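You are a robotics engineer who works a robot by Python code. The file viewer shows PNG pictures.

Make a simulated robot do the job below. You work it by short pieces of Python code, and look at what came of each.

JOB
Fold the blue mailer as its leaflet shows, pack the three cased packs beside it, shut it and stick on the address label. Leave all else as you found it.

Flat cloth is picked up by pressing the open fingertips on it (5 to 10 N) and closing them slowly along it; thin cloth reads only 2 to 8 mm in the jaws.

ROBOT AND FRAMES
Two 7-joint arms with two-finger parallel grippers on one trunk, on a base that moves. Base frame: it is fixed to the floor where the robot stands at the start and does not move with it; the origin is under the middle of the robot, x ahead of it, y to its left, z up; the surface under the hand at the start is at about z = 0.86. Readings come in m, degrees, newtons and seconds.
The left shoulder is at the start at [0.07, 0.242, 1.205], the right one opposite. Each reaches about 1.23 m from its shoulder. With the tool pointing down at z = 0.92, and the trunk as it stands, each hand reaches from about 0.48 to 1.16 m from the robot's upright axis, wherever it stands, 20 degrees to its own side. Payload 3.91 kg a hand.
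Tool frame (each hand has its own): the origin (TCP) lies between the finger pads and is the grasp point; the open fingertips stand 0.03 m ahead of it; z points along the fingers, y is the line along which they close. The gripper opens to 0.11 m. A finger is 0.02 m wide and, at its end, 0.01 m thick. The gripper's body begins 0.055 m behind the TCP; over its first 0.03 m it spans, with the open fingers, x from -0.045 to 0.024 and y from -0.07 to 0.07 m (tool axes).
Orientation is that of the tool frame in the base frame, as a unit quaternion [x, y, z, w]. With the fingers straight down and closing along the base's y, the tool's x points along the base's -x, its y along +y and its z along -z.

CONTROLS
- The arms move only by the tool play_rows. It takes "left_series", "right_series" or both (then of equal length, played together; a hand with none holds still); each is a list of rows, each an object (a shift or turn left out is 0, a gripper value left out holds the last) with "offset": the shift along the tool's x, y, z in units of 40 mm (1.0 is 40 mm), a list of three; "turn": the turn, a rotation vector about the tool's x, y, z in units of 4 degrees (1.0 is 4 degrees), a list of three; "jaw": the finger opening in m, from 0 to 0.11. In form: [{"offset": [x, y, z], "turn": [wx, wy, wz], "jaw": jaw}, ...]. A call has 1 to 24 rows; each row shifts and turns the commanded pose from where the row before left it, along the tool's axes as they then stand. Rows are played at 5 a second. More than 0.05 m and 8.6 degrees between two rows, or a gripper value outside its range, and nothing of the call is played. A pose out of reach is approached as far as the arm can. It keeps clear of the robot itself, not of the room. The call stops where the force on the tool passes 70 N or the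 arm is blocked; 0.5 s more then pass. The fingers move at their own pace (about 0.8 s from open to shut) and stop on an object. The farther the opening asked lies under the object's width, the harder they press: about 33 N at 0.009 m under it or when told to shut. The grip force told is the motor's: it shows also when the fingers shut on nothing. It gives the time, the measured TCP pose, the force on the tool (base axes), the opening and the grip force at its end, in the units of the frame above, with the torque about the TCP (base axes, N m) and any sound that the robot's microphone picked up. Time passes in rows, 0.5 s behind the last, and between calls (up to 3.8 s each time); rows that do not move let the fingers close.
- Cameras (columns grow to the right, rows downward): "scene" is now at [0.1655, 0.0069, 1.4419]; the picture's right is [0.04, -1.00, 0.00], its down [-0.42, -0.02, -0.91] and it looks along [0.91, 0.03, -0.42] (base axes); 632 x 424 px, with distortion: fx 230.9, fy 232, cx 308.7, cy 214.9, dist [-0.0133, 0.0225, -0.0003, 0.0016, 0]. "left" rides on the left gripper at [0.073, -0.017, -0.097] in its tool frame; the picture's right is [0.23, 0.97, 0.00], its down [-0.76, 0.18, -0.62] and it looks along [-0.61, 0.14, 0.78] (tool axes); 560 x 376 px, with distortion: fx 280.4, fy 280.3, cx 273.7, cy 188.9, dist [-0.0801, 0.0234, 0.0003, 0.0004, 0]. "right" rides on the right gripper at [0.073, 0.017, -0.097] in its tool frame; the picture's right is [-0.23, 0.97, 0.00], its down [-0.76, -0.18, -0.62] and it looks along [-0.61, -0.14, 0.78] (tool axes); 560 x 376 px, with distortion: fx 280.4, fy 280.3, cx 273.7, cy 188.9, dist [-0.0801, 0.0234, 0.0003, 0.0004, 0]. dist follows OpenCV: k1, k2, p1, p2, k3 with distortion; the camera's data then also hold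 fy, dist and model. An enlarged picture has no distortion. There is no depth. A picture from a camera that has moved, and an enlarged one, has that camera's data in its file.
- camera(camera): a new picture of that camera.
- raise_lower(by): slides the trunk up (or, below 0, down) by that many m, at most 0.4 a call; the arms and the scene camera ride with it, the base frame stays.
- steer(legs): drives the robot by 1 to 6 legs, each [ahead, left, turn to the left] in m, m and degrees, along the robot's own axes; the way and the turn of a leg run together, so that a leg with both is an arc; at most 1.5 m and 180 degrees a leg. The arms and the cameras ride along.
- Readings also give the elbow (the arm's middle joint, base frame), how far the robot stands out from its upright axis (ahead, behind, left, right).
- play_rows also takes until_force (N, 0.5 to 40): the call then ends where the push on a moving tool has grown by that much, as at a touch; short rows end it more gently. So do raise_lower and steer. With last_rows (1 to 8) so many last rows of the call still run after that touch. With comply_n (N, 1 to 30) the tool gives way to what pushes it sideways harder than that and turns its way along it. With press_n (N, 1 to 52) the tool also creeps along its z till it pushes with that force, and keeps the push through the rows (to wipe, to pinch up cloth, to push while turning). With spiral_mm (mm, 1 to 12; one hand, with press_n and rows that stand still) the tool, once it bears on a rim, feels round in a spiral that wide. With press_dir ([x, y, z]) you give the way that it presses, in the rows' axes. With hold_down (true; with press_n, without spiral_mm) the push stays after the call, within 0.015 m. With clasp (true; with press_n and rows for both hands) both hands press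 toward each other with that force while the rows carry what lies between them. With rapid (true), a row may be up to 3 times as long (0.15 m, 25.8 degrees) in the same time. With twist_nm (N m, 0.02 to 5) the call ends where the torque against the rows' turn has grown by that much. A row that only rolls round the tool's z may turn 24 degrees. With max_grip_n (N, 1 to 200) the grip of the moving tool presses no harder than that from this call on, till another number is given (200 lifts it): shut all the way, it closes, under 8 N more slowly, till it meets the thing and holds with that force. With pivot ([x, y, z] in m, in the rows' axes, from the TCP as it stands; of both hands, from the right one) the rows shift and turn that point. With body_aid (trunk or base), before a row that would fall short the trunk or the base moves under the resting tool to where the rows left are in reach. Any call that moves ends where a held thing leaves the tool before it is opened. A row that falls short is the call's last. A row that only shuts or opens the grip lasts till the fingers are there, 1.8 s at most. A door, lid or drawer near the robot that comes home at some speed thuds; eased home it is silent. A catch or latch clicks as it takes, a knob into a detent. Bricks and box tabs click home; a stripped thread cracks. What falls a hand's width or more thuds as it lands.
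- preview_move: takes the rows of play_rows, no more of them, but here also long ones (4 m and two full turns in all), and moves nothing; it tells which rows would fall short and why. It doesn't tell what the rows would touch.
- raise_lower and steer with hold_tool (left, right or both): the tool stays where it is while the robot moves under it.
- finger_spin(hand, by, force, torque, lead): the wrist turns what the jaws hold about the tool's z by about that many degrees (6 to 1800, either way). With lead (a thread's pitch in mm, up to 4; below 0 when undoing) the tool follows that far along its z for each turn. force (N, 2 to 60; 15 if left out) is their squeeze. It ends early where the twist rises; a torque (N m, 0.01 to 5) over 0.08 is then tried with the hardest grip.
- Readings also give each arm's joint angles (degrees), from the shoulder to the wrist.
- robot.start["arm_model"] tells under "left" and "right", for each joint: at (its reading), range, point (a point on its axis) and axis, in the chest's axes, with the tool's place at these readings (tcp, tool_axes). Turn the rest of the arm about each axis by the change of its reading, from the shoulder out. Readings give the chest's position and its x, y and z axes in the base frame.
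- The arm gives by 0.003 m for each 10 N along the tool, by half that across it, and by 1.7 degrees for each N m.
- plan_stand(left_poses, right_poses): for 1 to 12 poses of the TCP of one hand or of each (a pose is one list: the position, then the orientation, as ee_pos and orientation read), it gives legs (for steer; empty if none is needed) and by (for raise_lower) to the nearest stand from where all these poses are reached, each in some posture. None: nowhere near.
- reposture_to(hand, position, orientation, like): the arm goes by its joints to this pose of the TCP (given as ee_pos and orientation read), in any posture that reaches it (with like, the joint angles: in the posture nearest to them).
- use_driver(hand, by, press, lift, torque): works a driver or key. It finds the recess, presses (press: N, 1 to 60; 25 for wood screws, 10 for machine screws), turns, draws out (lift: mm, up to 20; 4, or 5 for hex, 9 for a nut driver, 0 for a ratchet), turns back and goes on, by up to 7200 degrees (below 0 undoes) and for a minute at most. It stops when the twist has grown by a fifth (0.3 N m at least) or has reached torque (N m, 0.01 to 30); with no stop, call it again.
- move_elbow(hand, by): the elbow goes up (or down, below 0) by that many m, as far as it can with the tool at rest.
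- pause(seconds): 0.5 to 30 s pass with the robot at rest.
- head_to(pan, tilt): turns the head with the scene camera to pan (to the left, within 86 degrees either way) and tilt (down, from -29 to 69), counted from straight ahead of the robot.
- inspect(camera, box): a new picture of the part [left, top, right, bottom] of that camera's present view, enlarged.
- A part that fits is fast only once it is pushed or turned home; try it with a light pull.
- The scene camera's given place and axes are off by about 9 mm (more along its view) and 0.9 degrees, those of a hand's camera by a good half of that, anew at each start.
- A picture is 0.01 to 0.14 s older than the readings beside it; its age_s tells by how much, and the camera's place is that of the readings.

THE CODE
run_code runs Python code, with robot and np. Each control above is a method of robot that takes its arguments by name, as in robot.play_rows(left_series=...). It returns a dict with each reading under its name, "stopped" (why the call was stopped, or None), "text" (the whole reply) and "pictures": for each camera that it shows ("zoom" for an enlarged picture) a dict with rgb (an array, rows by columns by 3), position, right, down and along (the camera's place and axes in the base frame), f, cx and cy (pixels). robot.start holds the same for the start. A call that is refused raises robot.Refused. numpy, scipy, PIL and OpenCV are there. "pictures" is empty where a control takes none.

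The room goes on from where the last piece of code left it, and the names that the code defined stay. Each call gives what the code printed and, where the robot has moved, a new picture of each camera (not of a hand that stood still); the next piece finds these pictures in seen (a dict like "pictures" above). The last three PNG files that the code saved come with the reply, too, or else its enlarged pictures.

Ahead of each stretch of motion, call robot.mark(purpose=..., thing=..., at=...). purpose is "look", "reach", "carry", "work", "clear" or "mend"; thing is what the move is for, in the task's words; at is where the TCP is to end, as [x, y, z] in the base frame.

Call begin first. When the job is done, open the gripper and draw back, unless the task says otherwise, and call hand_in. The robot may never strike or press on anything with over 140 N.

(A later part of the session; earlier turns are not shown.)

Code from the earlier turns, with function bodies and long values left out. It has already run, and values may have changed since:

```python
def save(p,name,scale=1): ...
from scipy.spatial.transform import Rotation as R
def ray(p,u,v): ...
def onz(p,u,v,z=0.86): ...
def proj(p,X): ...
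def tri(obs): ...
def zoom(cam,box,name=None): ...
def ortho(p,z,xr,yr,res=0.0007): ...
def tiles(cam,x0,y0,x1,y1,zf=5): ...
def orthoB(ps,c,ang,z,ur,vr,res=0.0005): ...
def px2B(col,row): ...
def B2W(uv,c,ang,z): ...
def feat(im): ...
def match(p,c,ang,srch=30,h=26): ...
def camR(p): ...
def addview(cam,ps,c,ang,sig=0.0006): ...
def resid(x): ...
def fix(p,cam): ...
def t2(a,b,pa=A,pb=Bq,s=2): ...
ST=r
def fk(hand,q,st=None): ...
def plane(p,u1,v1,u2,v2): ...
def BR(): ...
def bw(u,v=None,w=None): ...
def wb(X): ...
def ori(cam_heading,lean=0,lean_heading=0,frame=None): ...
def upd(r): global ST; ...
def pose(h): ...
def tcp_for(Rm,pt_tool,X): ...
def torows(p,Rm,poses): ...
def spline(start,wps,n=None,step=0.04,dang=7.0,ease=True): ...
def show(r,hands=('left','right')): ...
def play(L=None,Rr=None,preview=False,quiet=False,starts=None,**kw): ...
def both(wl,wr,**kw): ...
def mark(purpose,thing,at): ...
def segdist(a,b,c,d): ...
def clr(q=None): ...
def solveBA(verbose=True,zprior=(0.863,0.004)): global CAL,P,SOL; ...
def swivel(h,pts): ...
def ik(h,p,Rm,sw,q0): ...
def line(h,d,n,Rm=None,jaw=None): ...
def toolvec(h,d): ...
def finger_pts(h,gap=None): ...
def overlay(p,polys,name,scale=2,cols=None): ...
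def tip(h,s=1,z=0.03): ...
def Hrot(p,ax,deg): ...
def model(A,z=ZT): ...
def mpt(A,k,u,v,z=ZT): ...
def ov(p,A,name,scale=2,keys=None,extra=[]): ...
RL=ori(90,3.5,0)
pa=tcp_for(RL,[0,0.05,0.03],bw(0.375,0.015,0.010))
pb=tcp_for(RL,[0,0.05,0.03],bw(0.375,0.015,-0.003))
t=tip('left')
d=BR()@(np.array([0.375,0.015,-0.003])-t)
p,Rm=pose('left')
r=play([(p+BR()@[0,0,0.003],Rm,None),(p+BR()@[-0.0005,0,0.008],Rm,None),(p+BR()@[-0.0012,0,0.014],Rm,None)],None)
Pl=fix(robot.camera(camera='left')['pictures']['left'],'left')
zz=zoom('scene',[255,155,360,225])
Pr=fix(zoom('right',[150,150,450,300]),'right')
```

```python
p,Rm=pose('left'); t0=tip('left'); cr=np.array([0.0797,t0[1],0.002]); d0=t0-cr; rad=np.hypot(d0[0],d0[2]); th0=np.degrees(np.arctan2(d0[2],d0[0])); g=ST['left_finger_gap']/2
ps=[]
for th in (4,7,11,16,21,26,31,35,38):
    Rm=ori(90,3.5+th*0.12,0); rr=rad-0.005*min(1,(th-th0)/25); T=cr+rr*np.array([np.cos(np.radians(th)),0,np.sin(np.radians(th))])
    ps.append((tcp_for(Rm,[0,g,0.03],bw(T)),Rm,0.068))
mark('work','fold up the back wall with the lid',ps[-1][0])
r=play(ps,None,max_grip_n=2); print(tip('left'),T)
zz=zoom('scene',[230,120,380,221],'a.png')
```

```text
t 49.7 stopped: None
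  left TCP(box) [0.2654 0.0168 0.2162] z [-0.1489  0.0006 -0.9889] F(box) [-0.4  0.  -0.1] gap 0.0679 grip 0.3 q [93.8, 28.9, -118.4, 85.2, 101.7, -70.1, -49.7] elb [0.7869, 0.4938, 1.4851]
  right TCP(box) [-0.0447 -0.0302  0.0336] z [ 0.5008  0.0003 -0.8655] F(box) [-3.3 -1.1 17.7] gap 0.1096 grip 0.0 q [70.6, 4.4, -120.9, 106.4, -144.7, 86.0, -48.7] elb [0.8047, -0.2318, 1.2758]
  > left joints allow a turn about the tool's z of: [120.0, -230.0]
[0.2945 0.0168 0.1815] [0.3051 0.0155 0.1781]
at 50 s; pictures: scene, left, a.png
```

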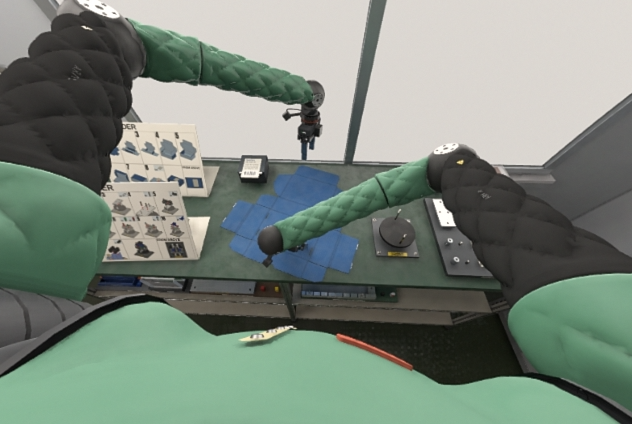

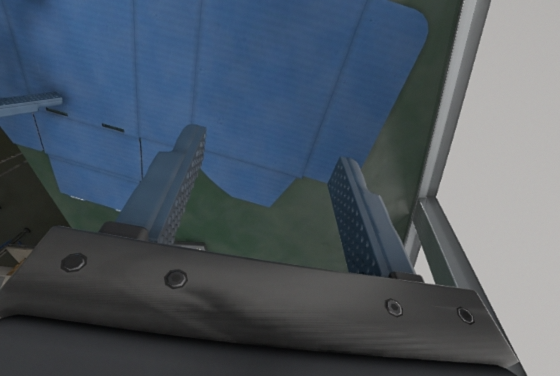

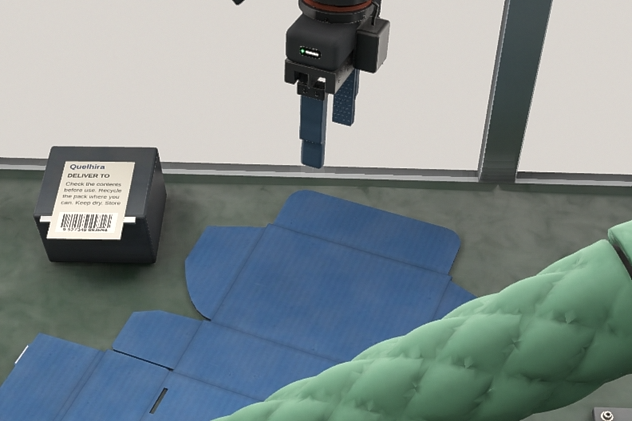

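```python
ov(fix(zz,'scene'),{},'a.png'); ov(fix(seen['left'],'left'),{},'b.png')
zz2=zoom('left',[320,145,380,185],'c.png')
```

```text
at 50 s; pictures: a.png, b.png, c.png
```

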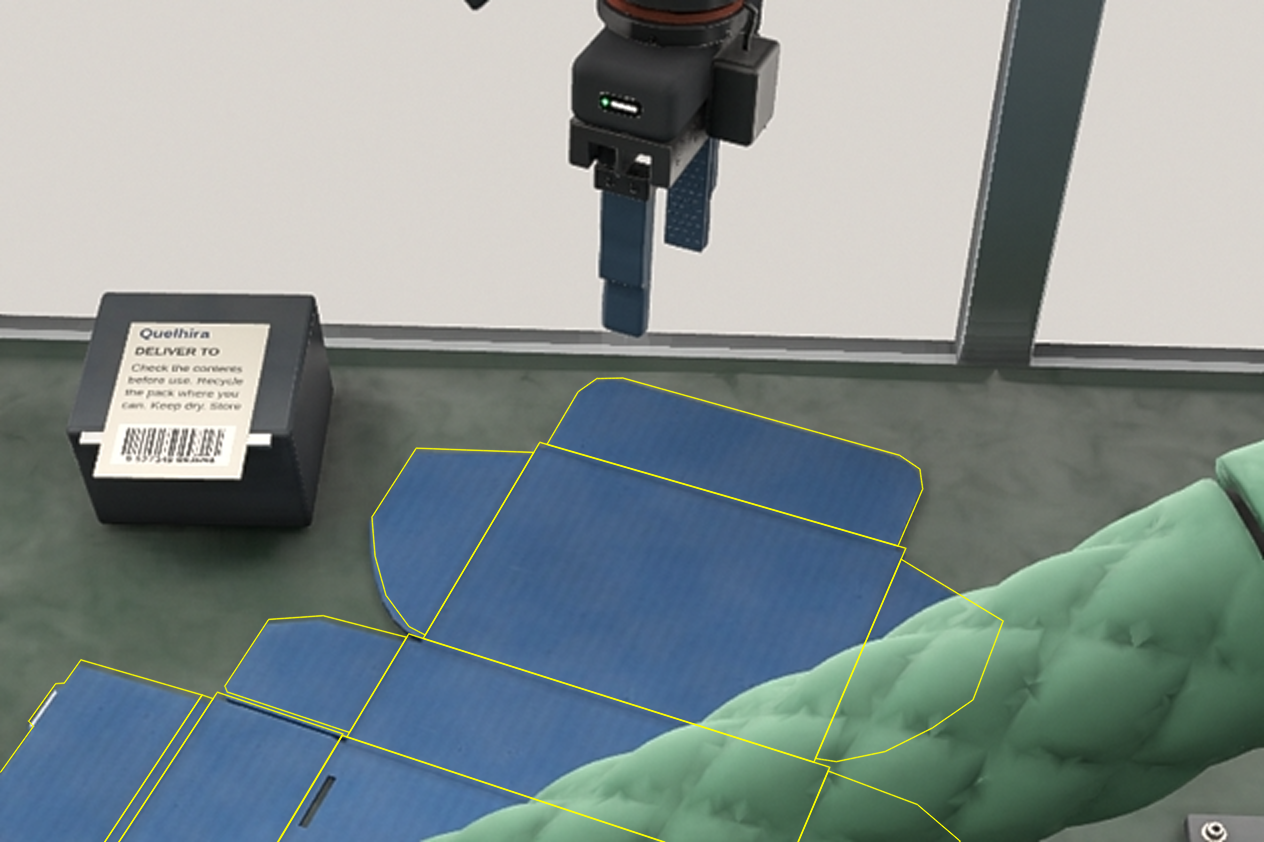

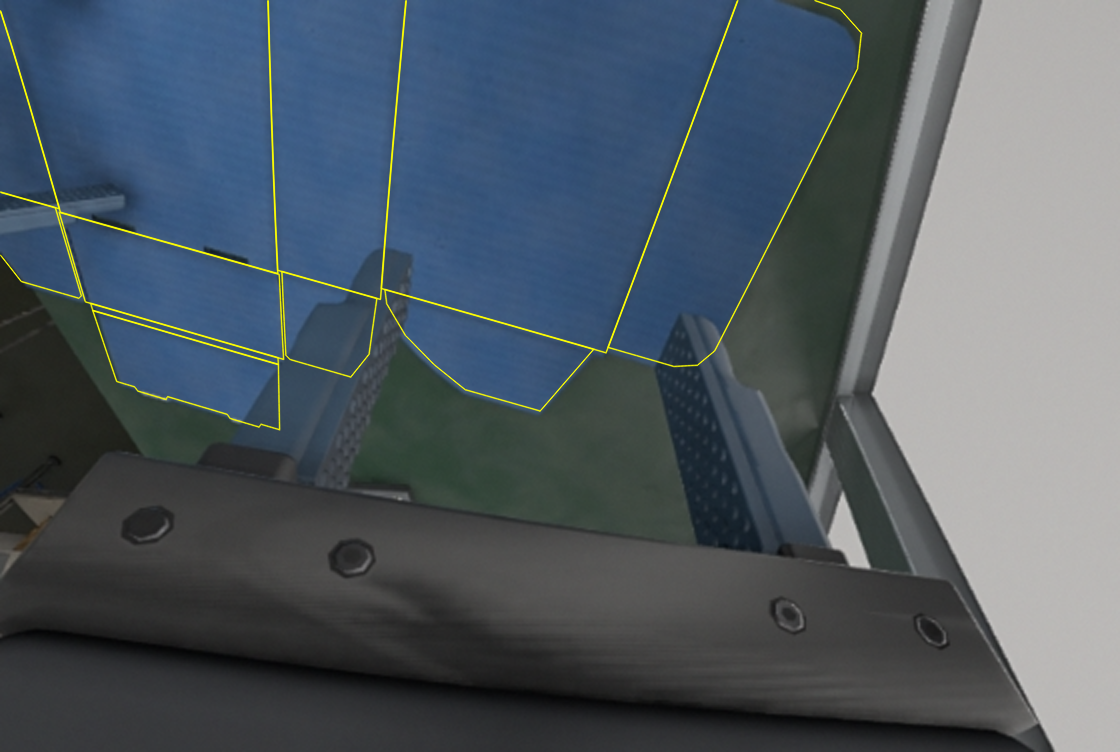

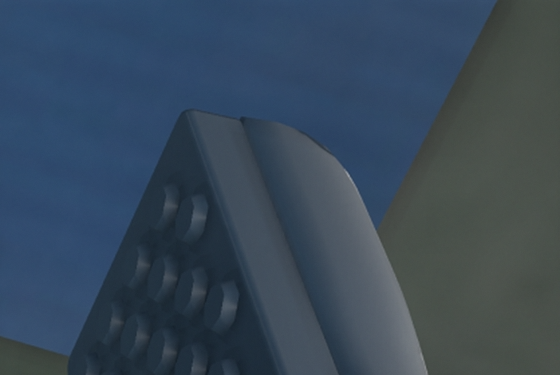

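```python
RL=ori(90,3.0,0); G=0.082
pa=tcp_for(RL,[0,G/2,0.03],bw(0.3745,0.015,0.010))
mark('mend','far edge of the blue mailer',pa-[0,0,0.01])
r=play(spline(pose('left'),[(pa+BR()@[-0.008,0,0.04],RL,G),(pa,RL,G)],step=0.04),None,quiet=True,max_grip_n=3.2); print(tip('left'))
t=tip('left'); d=BR()@(np.array([0.3745,0.015,-0.003])-t)
r=play(line('left',d,4),None,until_force=3,quiet=True); print(tip('left'),tip('left',-1),r['stopped'])
p,Rm=pose('left')
r=play([(p+[0,0,-0.0008],Rm,0.05)]*3,None); print(tip('left'),tip('left',-1))
z0=zoom('left',[290,130,380,190],'a.png')
```

```text
[0.3719 0.0143 0.0092]
[ 0.3746  0.0141 -0.0001] [0.2928 0.0142 0.004 ] stopped in row 4 (left hand): the force on the tool changed by as much as was asked; the commanded pose now lies on the row's line, as far along as the tool got
t 58.3 stopped: None
  left TCP(box) [0.3381 0.0149 0.0319] z [-0.0481 -0.0021 -0.9988] F(box) [6.3 0.6 0.2] gap 0.0664 grip 3.1 q [79.4, 19.0, -118.6, 62.5, 97.2, -58.9, -57.9] elb [0.8055, 0.4102, 1.3613]
  right TCP(box) [-0.0449 -0.0302  0.0336] z [ 0.4992  0.0001 -0.8665] F(box) [-3.  -1.7 17.3] gap 0.11 grip 0.0 q [70.6, 4.3, -120.9, 106.5, -144.7, 86.1, -48.6] elb [0.8037, -0.2278, 1.2724]
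  > left joints allow a turn about the tool's z of: [110.0, -240.0]
[0.3698 0.0149 0.0003] [0.3035 0.0148 0.0035]
at 58 s; pictures: scene, left, a.png
```

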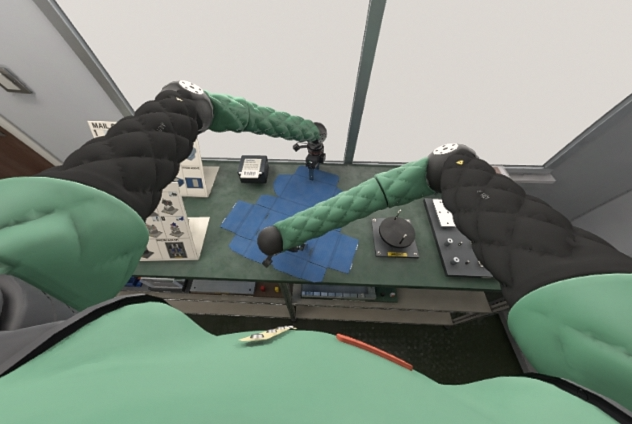

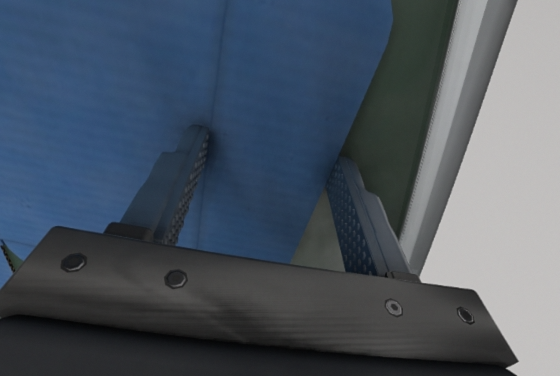

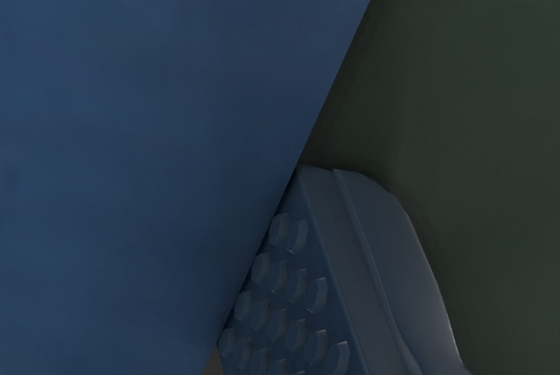

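```python
def straddle_pose(cr,rad,th,g,camh,outh,lean_min=-40,floor=0.0042,drop=-0.0017,s=1):
    """finger 1 (tool y sign s) on an arc about crease cr; outh = heading (box) pointing outward along the flat panel"""
    o=np.array([np.cos(np.radians(outh)),np.sin(np.radians(outh)),0]); up=np.array([0,0,1.]); a=np.radians(th)
    T=cr+rad*(o*np.cos(a)+up*np.sin(a))+drop*(up*np.cos(a)-o*np.sin(a))
    for lean in np.arange(lean_min,8,0.1):
        Rm=ori(camh,lean,outh); p=tcp_for(Rm,[0,s*g,0.03],bw(T))
        low=min(wb(p+Rm@np.array([0,-s*(g+y),z]))[2] for y,z in ((0,0.03),(0.005,0.03),(0.008,0.0285),(0.01,0.025)))
        if low>=floor: break
    return p,Rm,lean
t0=tip('left'); cr=np.array([0.305,t0[1],0.002]); rad=t0[0]-cr[0]; g=ST['left_finger_gap']/2
ps=[]
for th in (2,6,11,17,23,28,31):
    p,Rm,l=straddle_pose(cr,rad,th,g,90,0); ps.append((p,Rm,None)); print(round(l,1),end=' ')
mark('work','fold up the far flap of the blue mailer',ps[-1][0])
r=play(ps+[ps[-1]]*2,None); print(tip('left'),tip('left',-1),r['left_moment'])
z0=zoom('left',[290,130,380,190],'a.png'); zz=zoom('scene',[262,130,367,200]); ov(fix(zz,'scene'),dict(tuck=31),'b.png')
```

```text
1.5 -2.3 -6.8 -12.2 -17.5 -21.9 -24.6 t 61.4 stopped: None
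  left TCP(box) [0.3168 0.0143 0.0479] z [ 0.4142 -0.0025 -0.9102] F(box) [-0.2 -0.7 -0.6] gap 0.0528 grip 0.1 q [81.5, 27.6, -121.1, 82.2, 57.9, -40.1, -24.1] elb [0.7826, 0.4876, 1.3807]
  right TCP(box) [-0.045  -0.0302  0.0336] z [ 0.4992  0.0001 -0.8665] F(box) [-2.1 -2.7 17.3] gap 0.11 grip 0.0 q [70.6, 4.4, -120.9, 106.4, -144.7, 86.0, -48.7] elb [0.8031, -0.2313, 1.2761]
  > left joints allow a turn about the tool's z of: [160.0, -250.0]
[0.3532 0.0143 0.0315] [0.3052 0.0142 0.0097] [0.0, -0.02, 0.03]
at 61 s; pictures: scene, left, a.png, b.png
```

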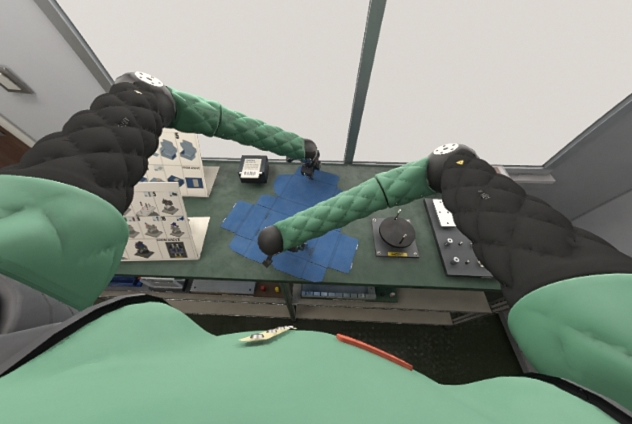

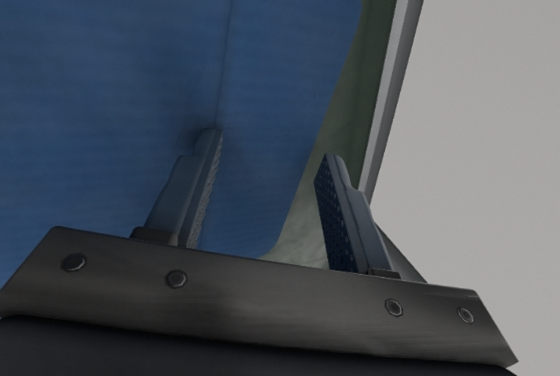

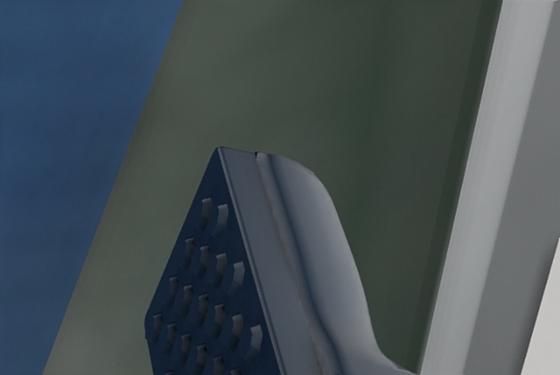

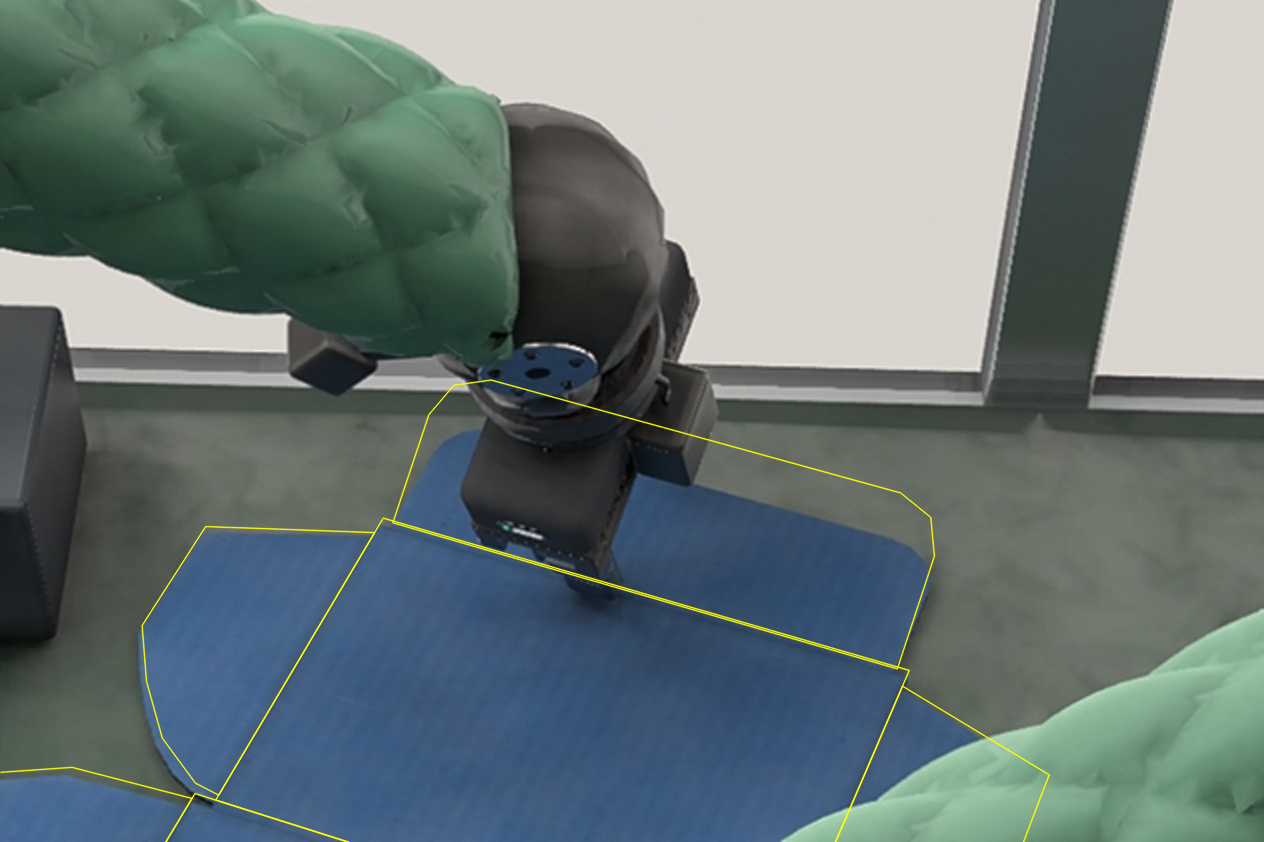

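```python
r=upd(robot.pause(seconds=1)); show(r); print(r['left_moment'])
print(robot.play_rows.__doc__)
Pl=fix(robot.camera(camera='left')['pictures']['left'],'left'); ov(Pl,{},'a.png',extra=finger_pts('left'))
```

```text
t 62.4 stopped: None
  left TCP(box) [0.3164 0.0139 0.0475] z [ 0.4131 -0.004  -0.9107] F(box) [-0.  -0.9  0.1] gap 0.0496 grip 0.1 q [81.4, 27.6, -121.1, 82.2, 57.9, -40.1, -24.1] elb [0.7826, 0.4876, 1.3807]
  right TCP(box) [-0.045  -0.0302  0.0336] z [ 0.4992  0.0001 -0.8665] F(box) [-2.2 -1.3 17.8] gap 0.11 grip 0.1 q [70.6, 4.4, -120.9, 106.4, -144.7, 86.0, -48.7] elb [0.8031, -0.2313, 1.2761]
[-0.01, -0.01, 0.0]
None
at 62 s; pictures: scene, left, a.png
```

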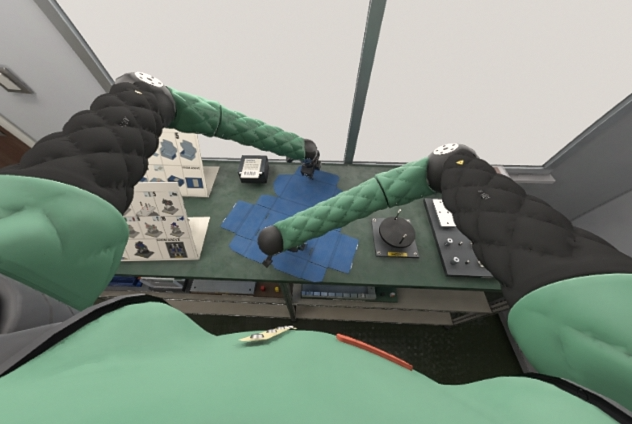

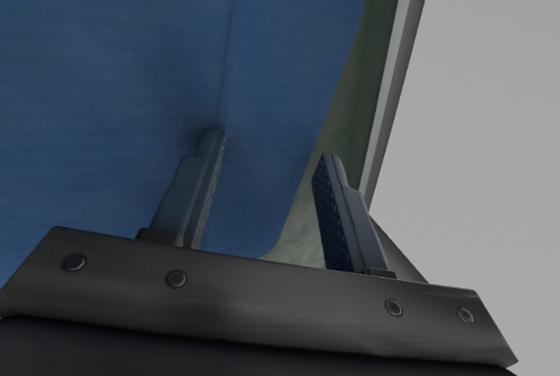

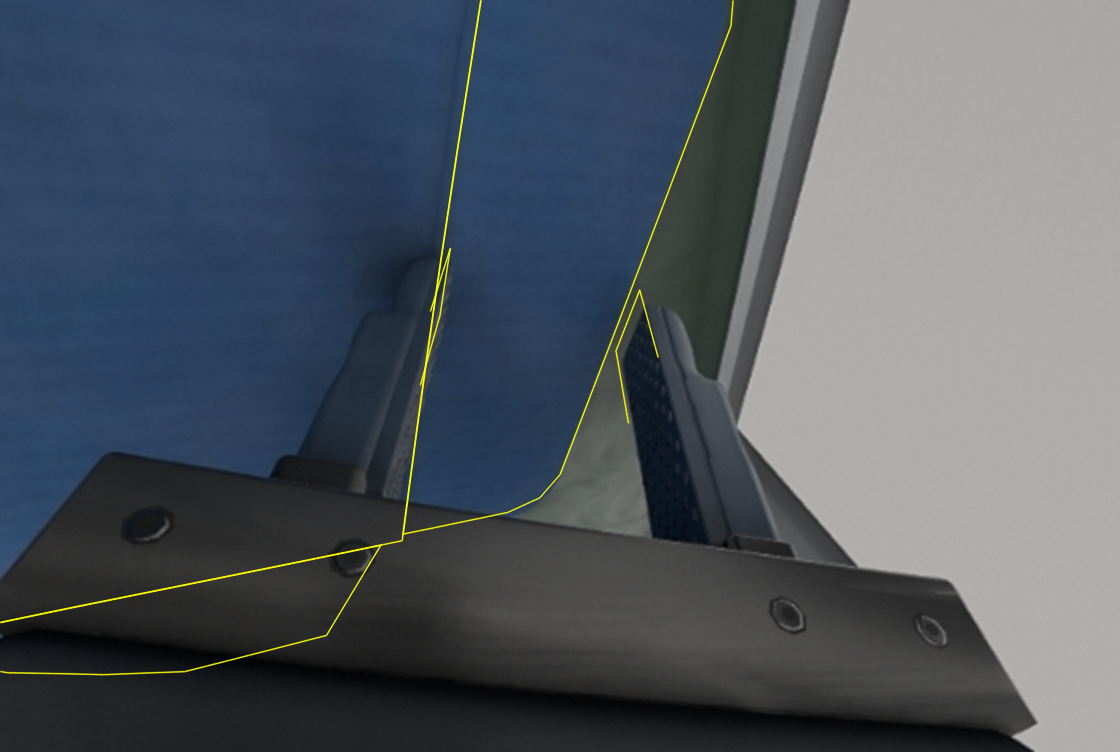

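```python
mark('mend','hold down the blue mailer',pose('right')[0])
r=upd(robot.play_rows(right_series=[{'offset':[0,0,0]}]*3,press_n=34,press_dir=toolvec('right',[0,0,-1]),hold_down=True))
G=0.067; RL=ori(90,3.0,0)
pa=tcp_for(RL,[0,G/2,0.03],bw(0.375,0.015,0.010))
mark('mend','far edge of the blue mailer',pa-[0,0,0.01])
Rmid=ori(90,-8,0); pm=tcp_for(Rmid,[0,G/2,0.03],bw(0.372,0.015,0.024))
r=play(spline(pose('left'),[(pm,Rmid,G),(pa,RL,G)],step=0.04),None,quiet=True,max_grip_n=200); print(tip('left'))
t=tip('left'); d=BR()@(np.array([0.3745,0.015,-0.003])-t)
r=play(line('left',d,4,Rm=RL),None,until_force=3,quiet=True); print(tip('left'),tip('left',-1),r['stopped'])
t=tip('left'); d=BR()@np.array([0.3685-t[0],0,-0.0008])
r=play(line('left',d,2),None); print(tip('left'),tip('left',-1))
```

```text
[0.3741 0.0147 0.0093]
[0.3766 0.016  0.0001] [0.3101 0.016  0.0034] stopped in row 4 (left hand): the force on the tool changed by as much as was asked; the commanded pose now lies on the row's line, as far along as the tool got
t 67.8 stopped: None
  left TCP(box) [0.3371 0.0151 0.0312] z [-0.0471  0.0024 -0.9989] F(box) [4.9 0.5 1.8] gap 0.0676 grip 2.5 q [78.1, 19.4, -116.2, 62.1, 95.1, -60.2, -58.1] elb [0.806, 0.4122, 1.3528]
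  right TCP(box) [-0.0451 -0.0301  0.0334] z [ 0.5046  0.0012 -0.8633] F(box) [-2.8 -4.3 35.3] gap 0.11 grip 0.2 q [70.5, 4.2, -121.1, 106.1, -145.0, 86.1, -48.6] elb [0.8046, -0.2293, 1.2736]
  > left joints allow a turn about the tool's z of: [110.0, -240.0]
[ 0.3695  0.0151 -0.0004] [0.302  0.0153 0.0028]
at 68 s; pictures: scene, left
```

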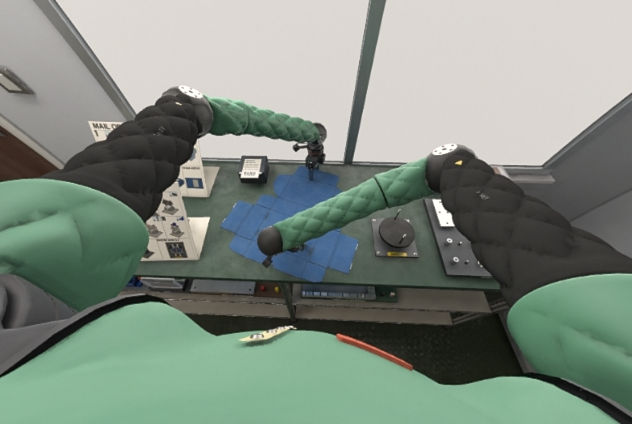

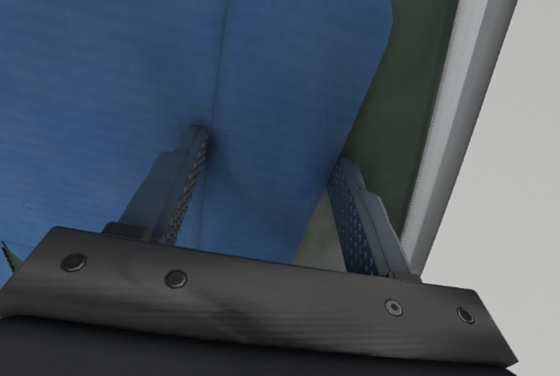

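```python
t0=tip('left'); cr=np.array([0.3045,t0[1],0.002]); rad=t0[0]-cr[0]; g=ST['left_finger_gap']/2; drop=t0[2]-cr[2]
def arcpose(th,dadd,lean):
    a=np.radians(th); T=cr+(rad-dadd)*np.array([np.cos(a),0,np.sin(a)])+drop*np.array([-np.sin(a),0,np.cos(a)])
    Rm=ori(90,lean,0); return (tcp_for(Rm,[0,g,0.03],bw(T)),Rm,None)
ps=[arcpose(*x) for x in ((1.5,0.0003,1.7),(4,0.0007,0),(7,0.0012,-2),(11,0.0017,-3.5),(15,0.0021,-4),(18,0.0024,-4))]
mark('work','fold up the far flap of the blue mailer',ps[-1][0])
r=play(ps+[ps[-1]]*2,None); CMDL=ps[-1]; print(tip('left'),tip('left',-1),r['left_moment'],wb(CMDL[0]))
z0=zoom('left',[290,130,380,190],'a.png'); zz=zoom('scene',[262,130,367,200]); ov(fix(zz,'scene'),dict(tuck=18),'b.png')
```

```text
t 69.4 stopped: None
  left TCP(box) [0.3322 0.0158 0.0481] z [ 0.0768 -0.0006 -0.997 ] F(box) [12.9  1.3  1.3] gap 0.0687 grip 6.9 q [80.2, 22.7, -117.2, 69.8, 88.2, -54.0, -50.6] elb [0.8011, 0.4421, 1.3711]
  right TCP(box) [-0.0452 -0.0302  0.0334] z [ 0.5046  0.0012 -0.8633] F(box) [-2.6 -4.3 35. ] gap 0.11 grip 0.1 q [70.5, 4.2, -121.1, 106.2, -145.0, 86.2, -48.5] elb [0.8038, -0.2276, 1.2745]
  > left joints allow a turn about the tool's z of: [120.0, -220.0]
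[0.3688 0.0159 0.0208] [0.3003 0.0156 0.0156] [0.01, -0.39, 0.0] [0.3289 0.0151 0.0467]
at 69 s; pictures: scene, left, a.png, b.png
```

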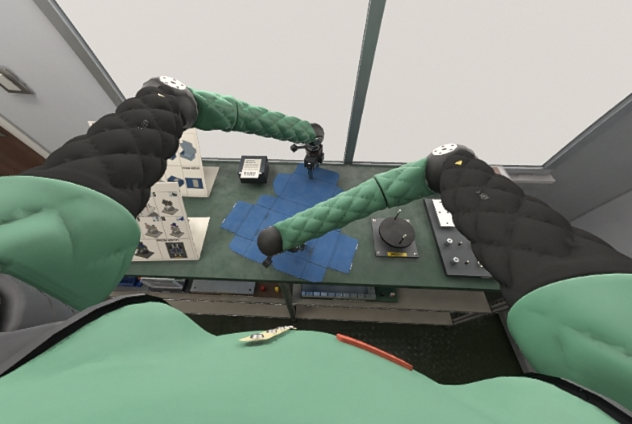

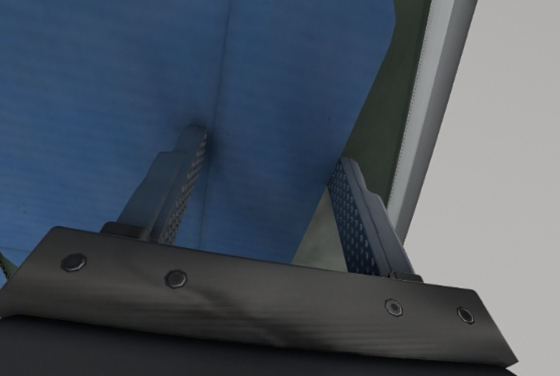

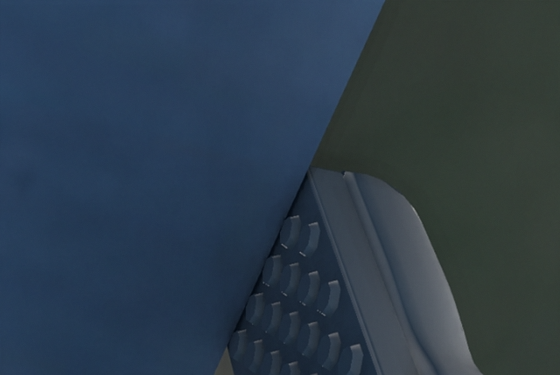

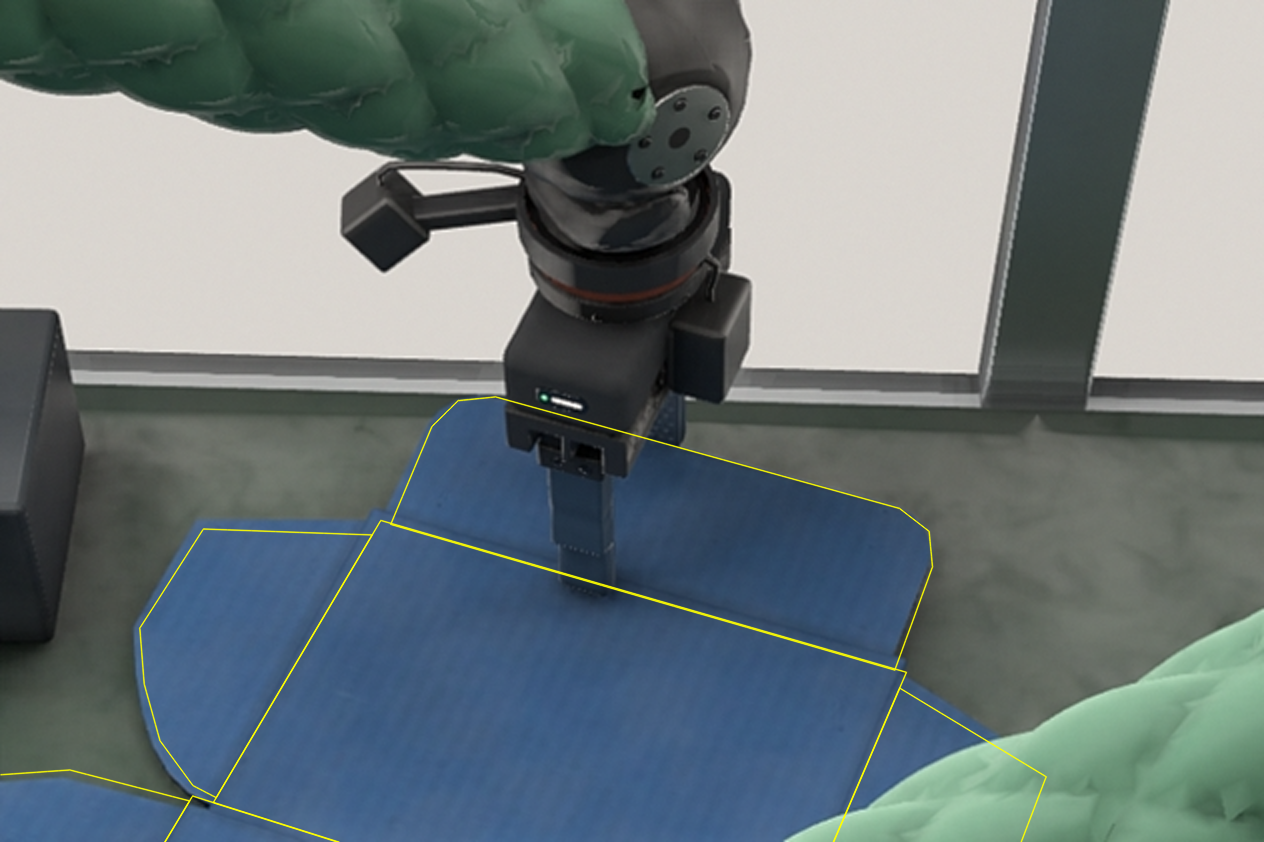

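```python
ps=[arcpose(*x) for x in ((18.5,0.0024,-7),(19.5,0.0025,-11),(21,0.0026,-14),(22,0.0026,-15.5))]
r=play(ps+[ps[-1]]*2,None,starts={'left':CMDL[:2]}); CMDL=ps[-1]; print(tip('left'),tip('left',-1),r['left_moment'],wb(CMDL[0]))
z0=zoom('left',[290,130,380,190],'a.png'); zz=zoom('scene',[262,130,367,200]); ov(fix(zz,'scene'),dict(tuck=22),'b.png')
```

```text
t 70.8 stopped: None
  left TCP(box) [0.3206 0.0145 0.0445] z [ 0.2631  0.0027 -0.9648] F(box) [-0.3 -0.3  0.1] gap 0.0668 grip 0.0 q [81.5, 25.3, -120.6, 76.9, 74.4, -44.4, -37.8] elb [0.7943, 0.4672, 1.3799]
  right TCP(box) [-0.0463 -0.03    0.0329] z [ 0.5046  0.0012 -0.8633] F(box) [-2.7 -4.6 34.5] gap 0.1099 grip 0.0 q [70.5, 4.2, -121.0, 106.2, -144.9, 86.1, -48.7] elb [0.8031, -0.23, 1.2752]
  > left joints allow a turn about the tool's z of: [130.0, -220.0]
[0.3607 0.0146 0.0243] [0.2963 0.0146 0.0068] [-0.01, 0.01, 0.01] [0.3226 0.0151 0.0431]
at 71 s; pictures: scene, left, a.png, b.png
```

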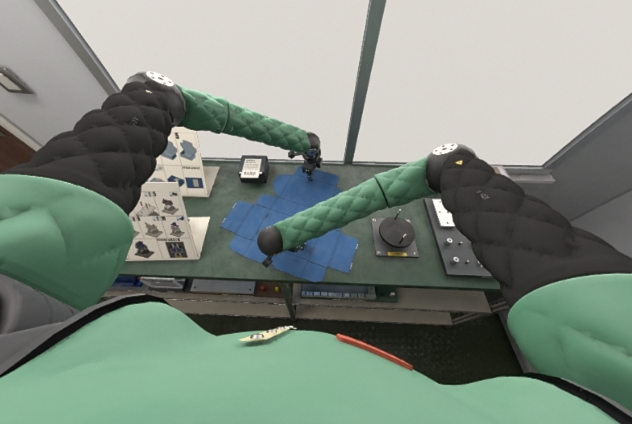

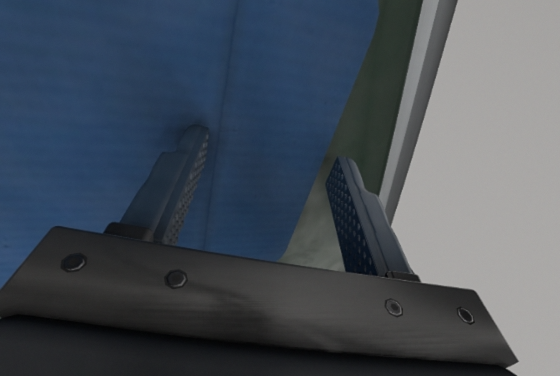

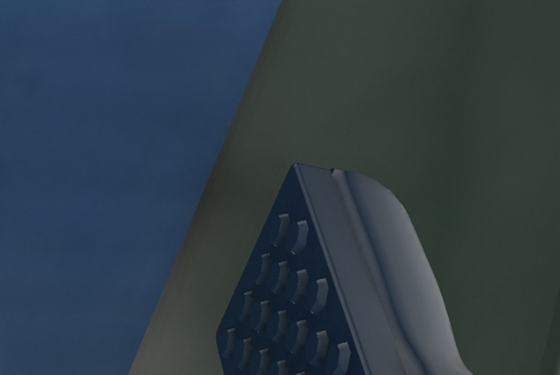

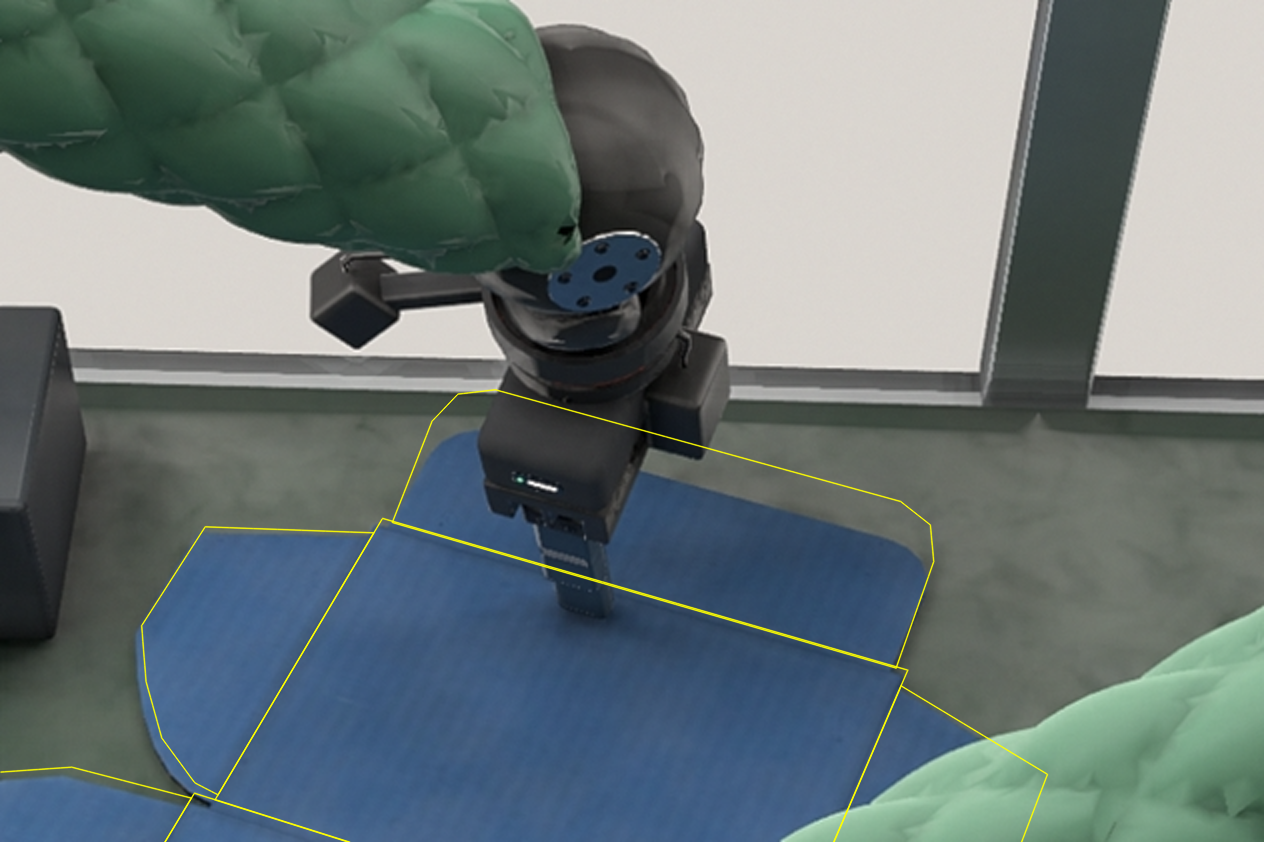

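```python
def Rax(ax,deg): return R.from_rotvec(np.array(ax,float)*np.radians(deg)).as_matrix()
def rolled(lean,roll,yaw): 
    return BR()@Rax([0,0,1],yaw)@Rax([0,1,0],lean)@Rax([-1,0,0],roll)@BR().T@ori(90)
G=0.106; RL=rolled(3,0,-3); VC=-0.05
pa=tcp_for(RL,[0,G/2,0.03],bw(0.374,VC,0.010))
mark('mend','far edge of the blue mailer',pa-[0,0,0.01])
Rmid=rolled(-3,0,-2); pm=tcp_for(Rmid,[0,G/2,0.03],bw(0.372,VC+0.025,0.024))
r=play(spline(pose('left'),[(pm,Rmid,G),(pa,RL,G)],step=0.03),None,quiet=True,max_grip_n=200); print(tip('left'))
t=tip('left'); d=BR()@(np.array([0.3735,VC,-0.003])-t)
r=play(line('left',d,4,Rm=RL),None,until_force=3,quiet=True); print(tip('left'),tip('left',-1),r['stopped'])
p,Rm=pose('left')
r=play([(p+[0,0,-0.0008],Rm,0.05)]*3,None,max_grip_n=3.5); print(tip('left'),tip('left',-1))
p,Rm=pose('left'); g=ST['left_finger_gap']/2; A0=wb(p+Rm@[-0.01,g,0.03]); print(A0)
z0=zoom('left',[310,130,400,190],'a.png')
```

```text
[ 0.3743 -0.0496  0.0097]
[ 0.3744 -0.0481  0.0013] [ 0.2691 -0.0426  0.0064] stopped in row 4 (left hand): the force on the tool changed by as much as was asked; the commanded pose now lies on the row's line, as far along as the tool got
t 79.3 stopped: None
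  left TCP(box) [ 0.3252 -0.048   0.0342] z [-0.0454 -0.0007 -0.999 ] F(box) [ 6.3 -1.1  0. ] gap 0.0929 grip 3.1 q [78.6, 16.7, -117.1, 65.1, 93.9, -59.6, -54.7] elb [0.8105, 0.388, 1.3577]
  right TCP(box) [-0.0463 -0.03    0.0329] z [ 0.5046  0.0012 -0.8633] F(box) [-1.9 -2.6 34.3] gap 0.1099 grip 0.1 q [70.4, 4.1, -121.1, 106.0, -145.0, 86.0, -48.6] elb [0.8047, -0.2271, 1.2745]
  > left joints allow a turn about the tool's z of: [110.0, -230.0]
[ 0.3702 -0.0503  0.0021] [ 0.2775 -0.0458  0.0063]
[ 0.3697 -0.0603  0.0022]
at 79 s; pictures: scene, left, a.png
```

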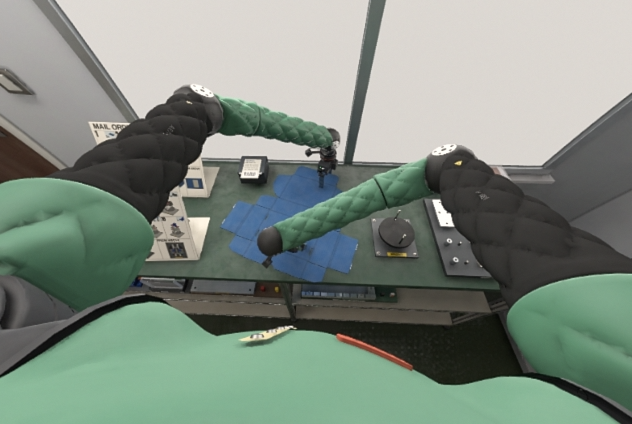

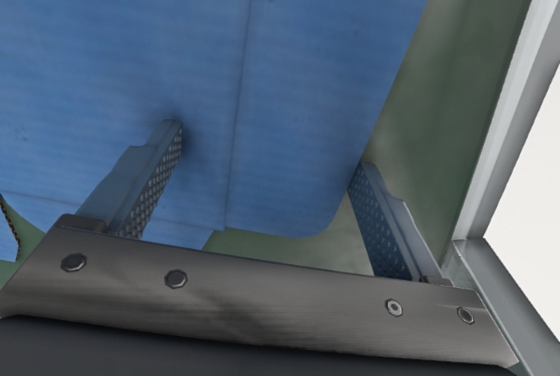

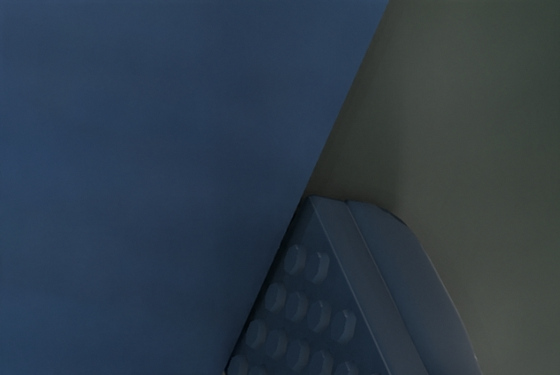

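```python
crl=np.array([0.151,A0[1],0.002]); radl=A0[0]-crl[0]
def apose(al,roll,lean,yaw,dr=0):
    Rm=rolled(lean,roll,yaw); a=np.radians(al); T=crl+(radl-dr)*np.array([np.cos(a),0,np.sin(a)])+[0,0,A0[2]-crl[2]]
    return (tcp_for(Rm,[-0.01,g,0.03],bw(T)),Rm,None)
ps=[apose(*x) for x in ((0.8,0,2.8,-3,0),(2.2,1,3,-3,0.0002),(3.7,5,3.3,-3,0.0004),(5,11,3.6,-3,0.0006),(6.2,17,4,-3,0.0008),(7.3,23,4,-3,0.001),(8.2,29,4,-3,0.001),(8.8,33,4,-3,0.001),(9,35,4,-3,0.001))]
r=play(ps,None,preview=True)
if 'every row' in r['text']:
    mark('work','lift the lid of the blue mailer by its edge',ps[-1][0])
    r=play(ps,None); CMDL=ps[-1]
    p,Rm=pose('left'); gg=ST['left_finger_gap']/2; print(wb(p+Rm@[-0.01,gg,0.03]),wb(p+Rm@[0.01,gg,0.03]))
    z0=zoom('left',[310,130,400,190],'a.png'); zz=zoom('scene',[262,130,367,200]); ov(fix(zz,'scene'),dict(lid=9),'b.png')
```

```text
preview 9 every row is in reach
t 83.7 stopped: None
  left TCP(box) [ 0.3212 -0.0316  0.057 ] z [-0.093  -0.5654 -0.8195] F(box) [-0.7  0.2 -0.7] gap 0.0768 grip 0.1 q [68.3, 25.3, -97.3, 60.9, 118.5, -60.2, -82.5] elb [0.766, 0.459, 1.2884]
  right TCP(box) [-0.0464 -0.0299  0.0329] z [ 0.5063  0.0014 -0.8624] F(box) [-2.7 -3.6 34.4] gap 0.1099 grip 0.1 q [70.3, 4.2, -121.2, 105.9, -145.2, 85.9, -48.6] elb [0.8029, -0.2297, 1.2769]
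  > left joints allow a turn about the tool's z of: [90.0, -270.0]
[ 0.3566 -0.059   0.0352] [ 0.3567 -0.0425  0.0239]
at 84 s; pictures: scene, left, a.png, b.png
```

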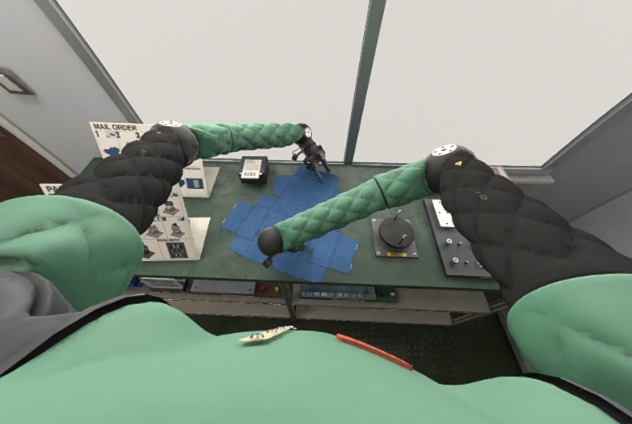

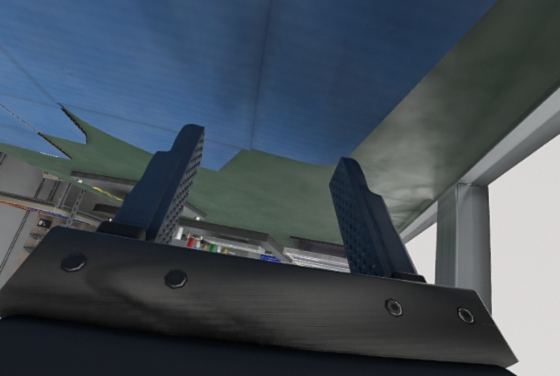

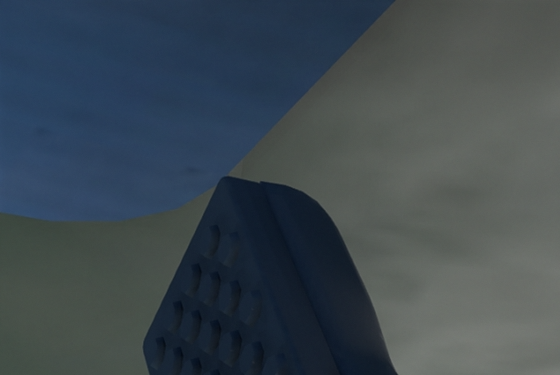

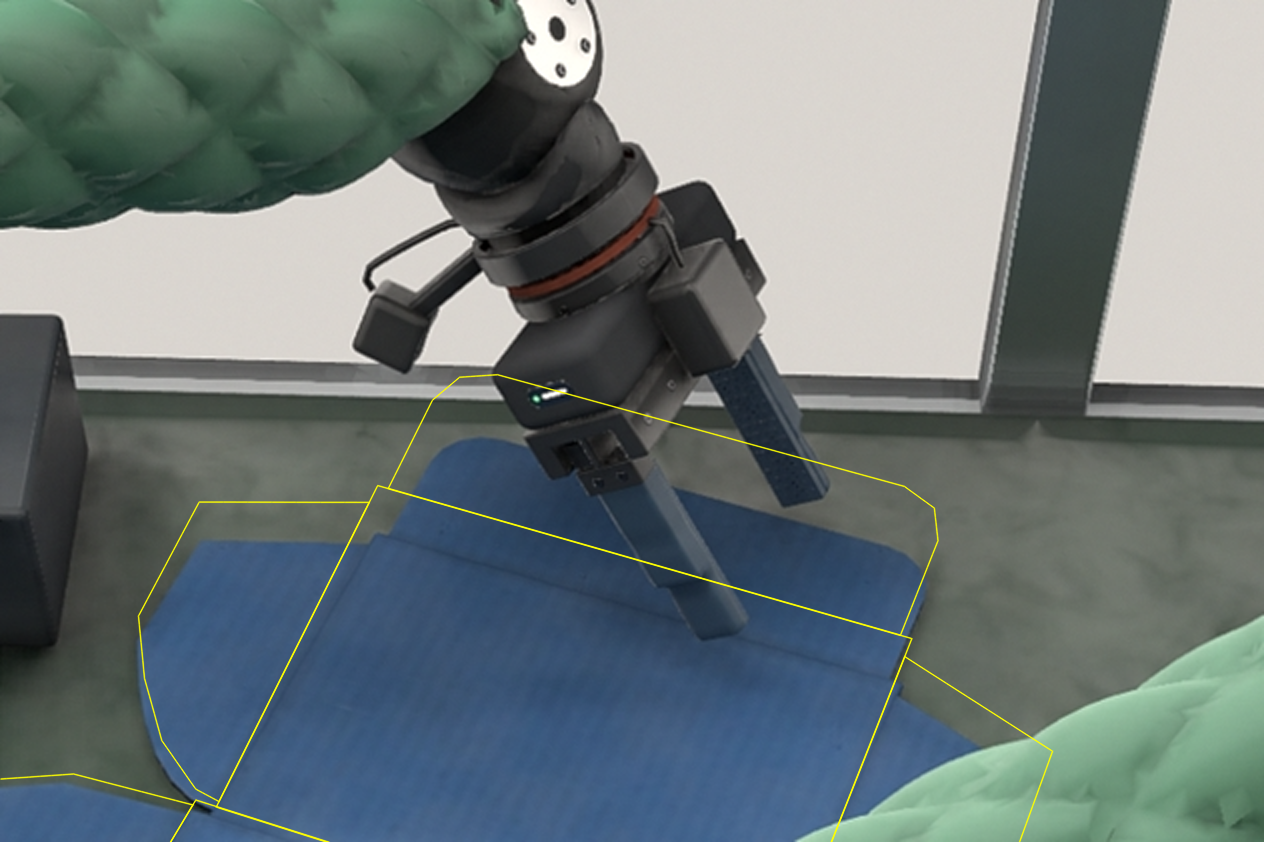

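```python
G=0.084; RL=ori(90,2.7,0); VC=-0.025
pa=tcp_for(RL,[0,G/2,0.03],bw(0.374,VC,0.010))
mark('mend','far edge of the blue mailer',pa-[0,0,0.01])
Rmid=rolled(3,14,-1); pm=tcp_for(Rmid,[0,G/2,0.03],bw(0.371,VC-0.008,0.024))
r=play(spline(pose('left'),[(pm,Rmid,G),(pa,RL,G)],step=0.03),None,quiet=True,max_grip_n=200); print(tip('left'))
t=tip('left'); d=BR()@(np.array([0.373,VC,-0.003])-t)
r=play(line('left',d,4,Rm=RL),None,until_force=3,quiet=True); print(tip('left'),tip('left',-1),r['stopped'],r['t'])
p,Rm=pose('left')
r=play([(p+[0,0,-0.0015],Rm,0.055)]*3,None,max_grip_n=8); print(tip('left'),tip('left',-1),r['left_moment'])
z0=zoom('left',[300,130,390,190],'a.png')
```

```text
[ 0.3726 -0.0255  0.0109]
[ 0.3735 -0.0249  0.0004] [ 0.2903 -0.0255  0.0041] stopped in row 4 (left hand): the force on the tool changed by as much as was asked; the commanded pose now lies on the row's line, as far along as the tool got 87.9
t 89.2 stopped: None
  left TCP(box) [ 0.3358 -0.0244  0.0323] z [-0.0384  0.0002 -0.9993] F(box) [6.9 1.9 1.8] gap 0.0699 grip 3.9 q [78.0, 17.3, -116.4, 62.9, 94.2, -59.8, -54.4] elb [0.81, 0.3922, 1.3533]
  right TCP(box) [-0.0463 -0.0299  0.0329] z [ 0.5024  0.0035 -0.8646] F(box) [-3.9 -3.9 34.6] gap 0.1099 grip 0.0 q [70.3, 4.1, -121.2, 106.0, -145.0, 86.0, -48.6] elb [0.8054, -0.2281, 1.276]
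  > left joints allow a turn about the tool's z of: [110.0, -230.0]
[ 0.3696 -0.0242  0.001 ] [ 0.2998 -0.0247  0.0037] [0.0, -0.28, 0.06]
at 89 s; pictures: scene, left, a.png
```

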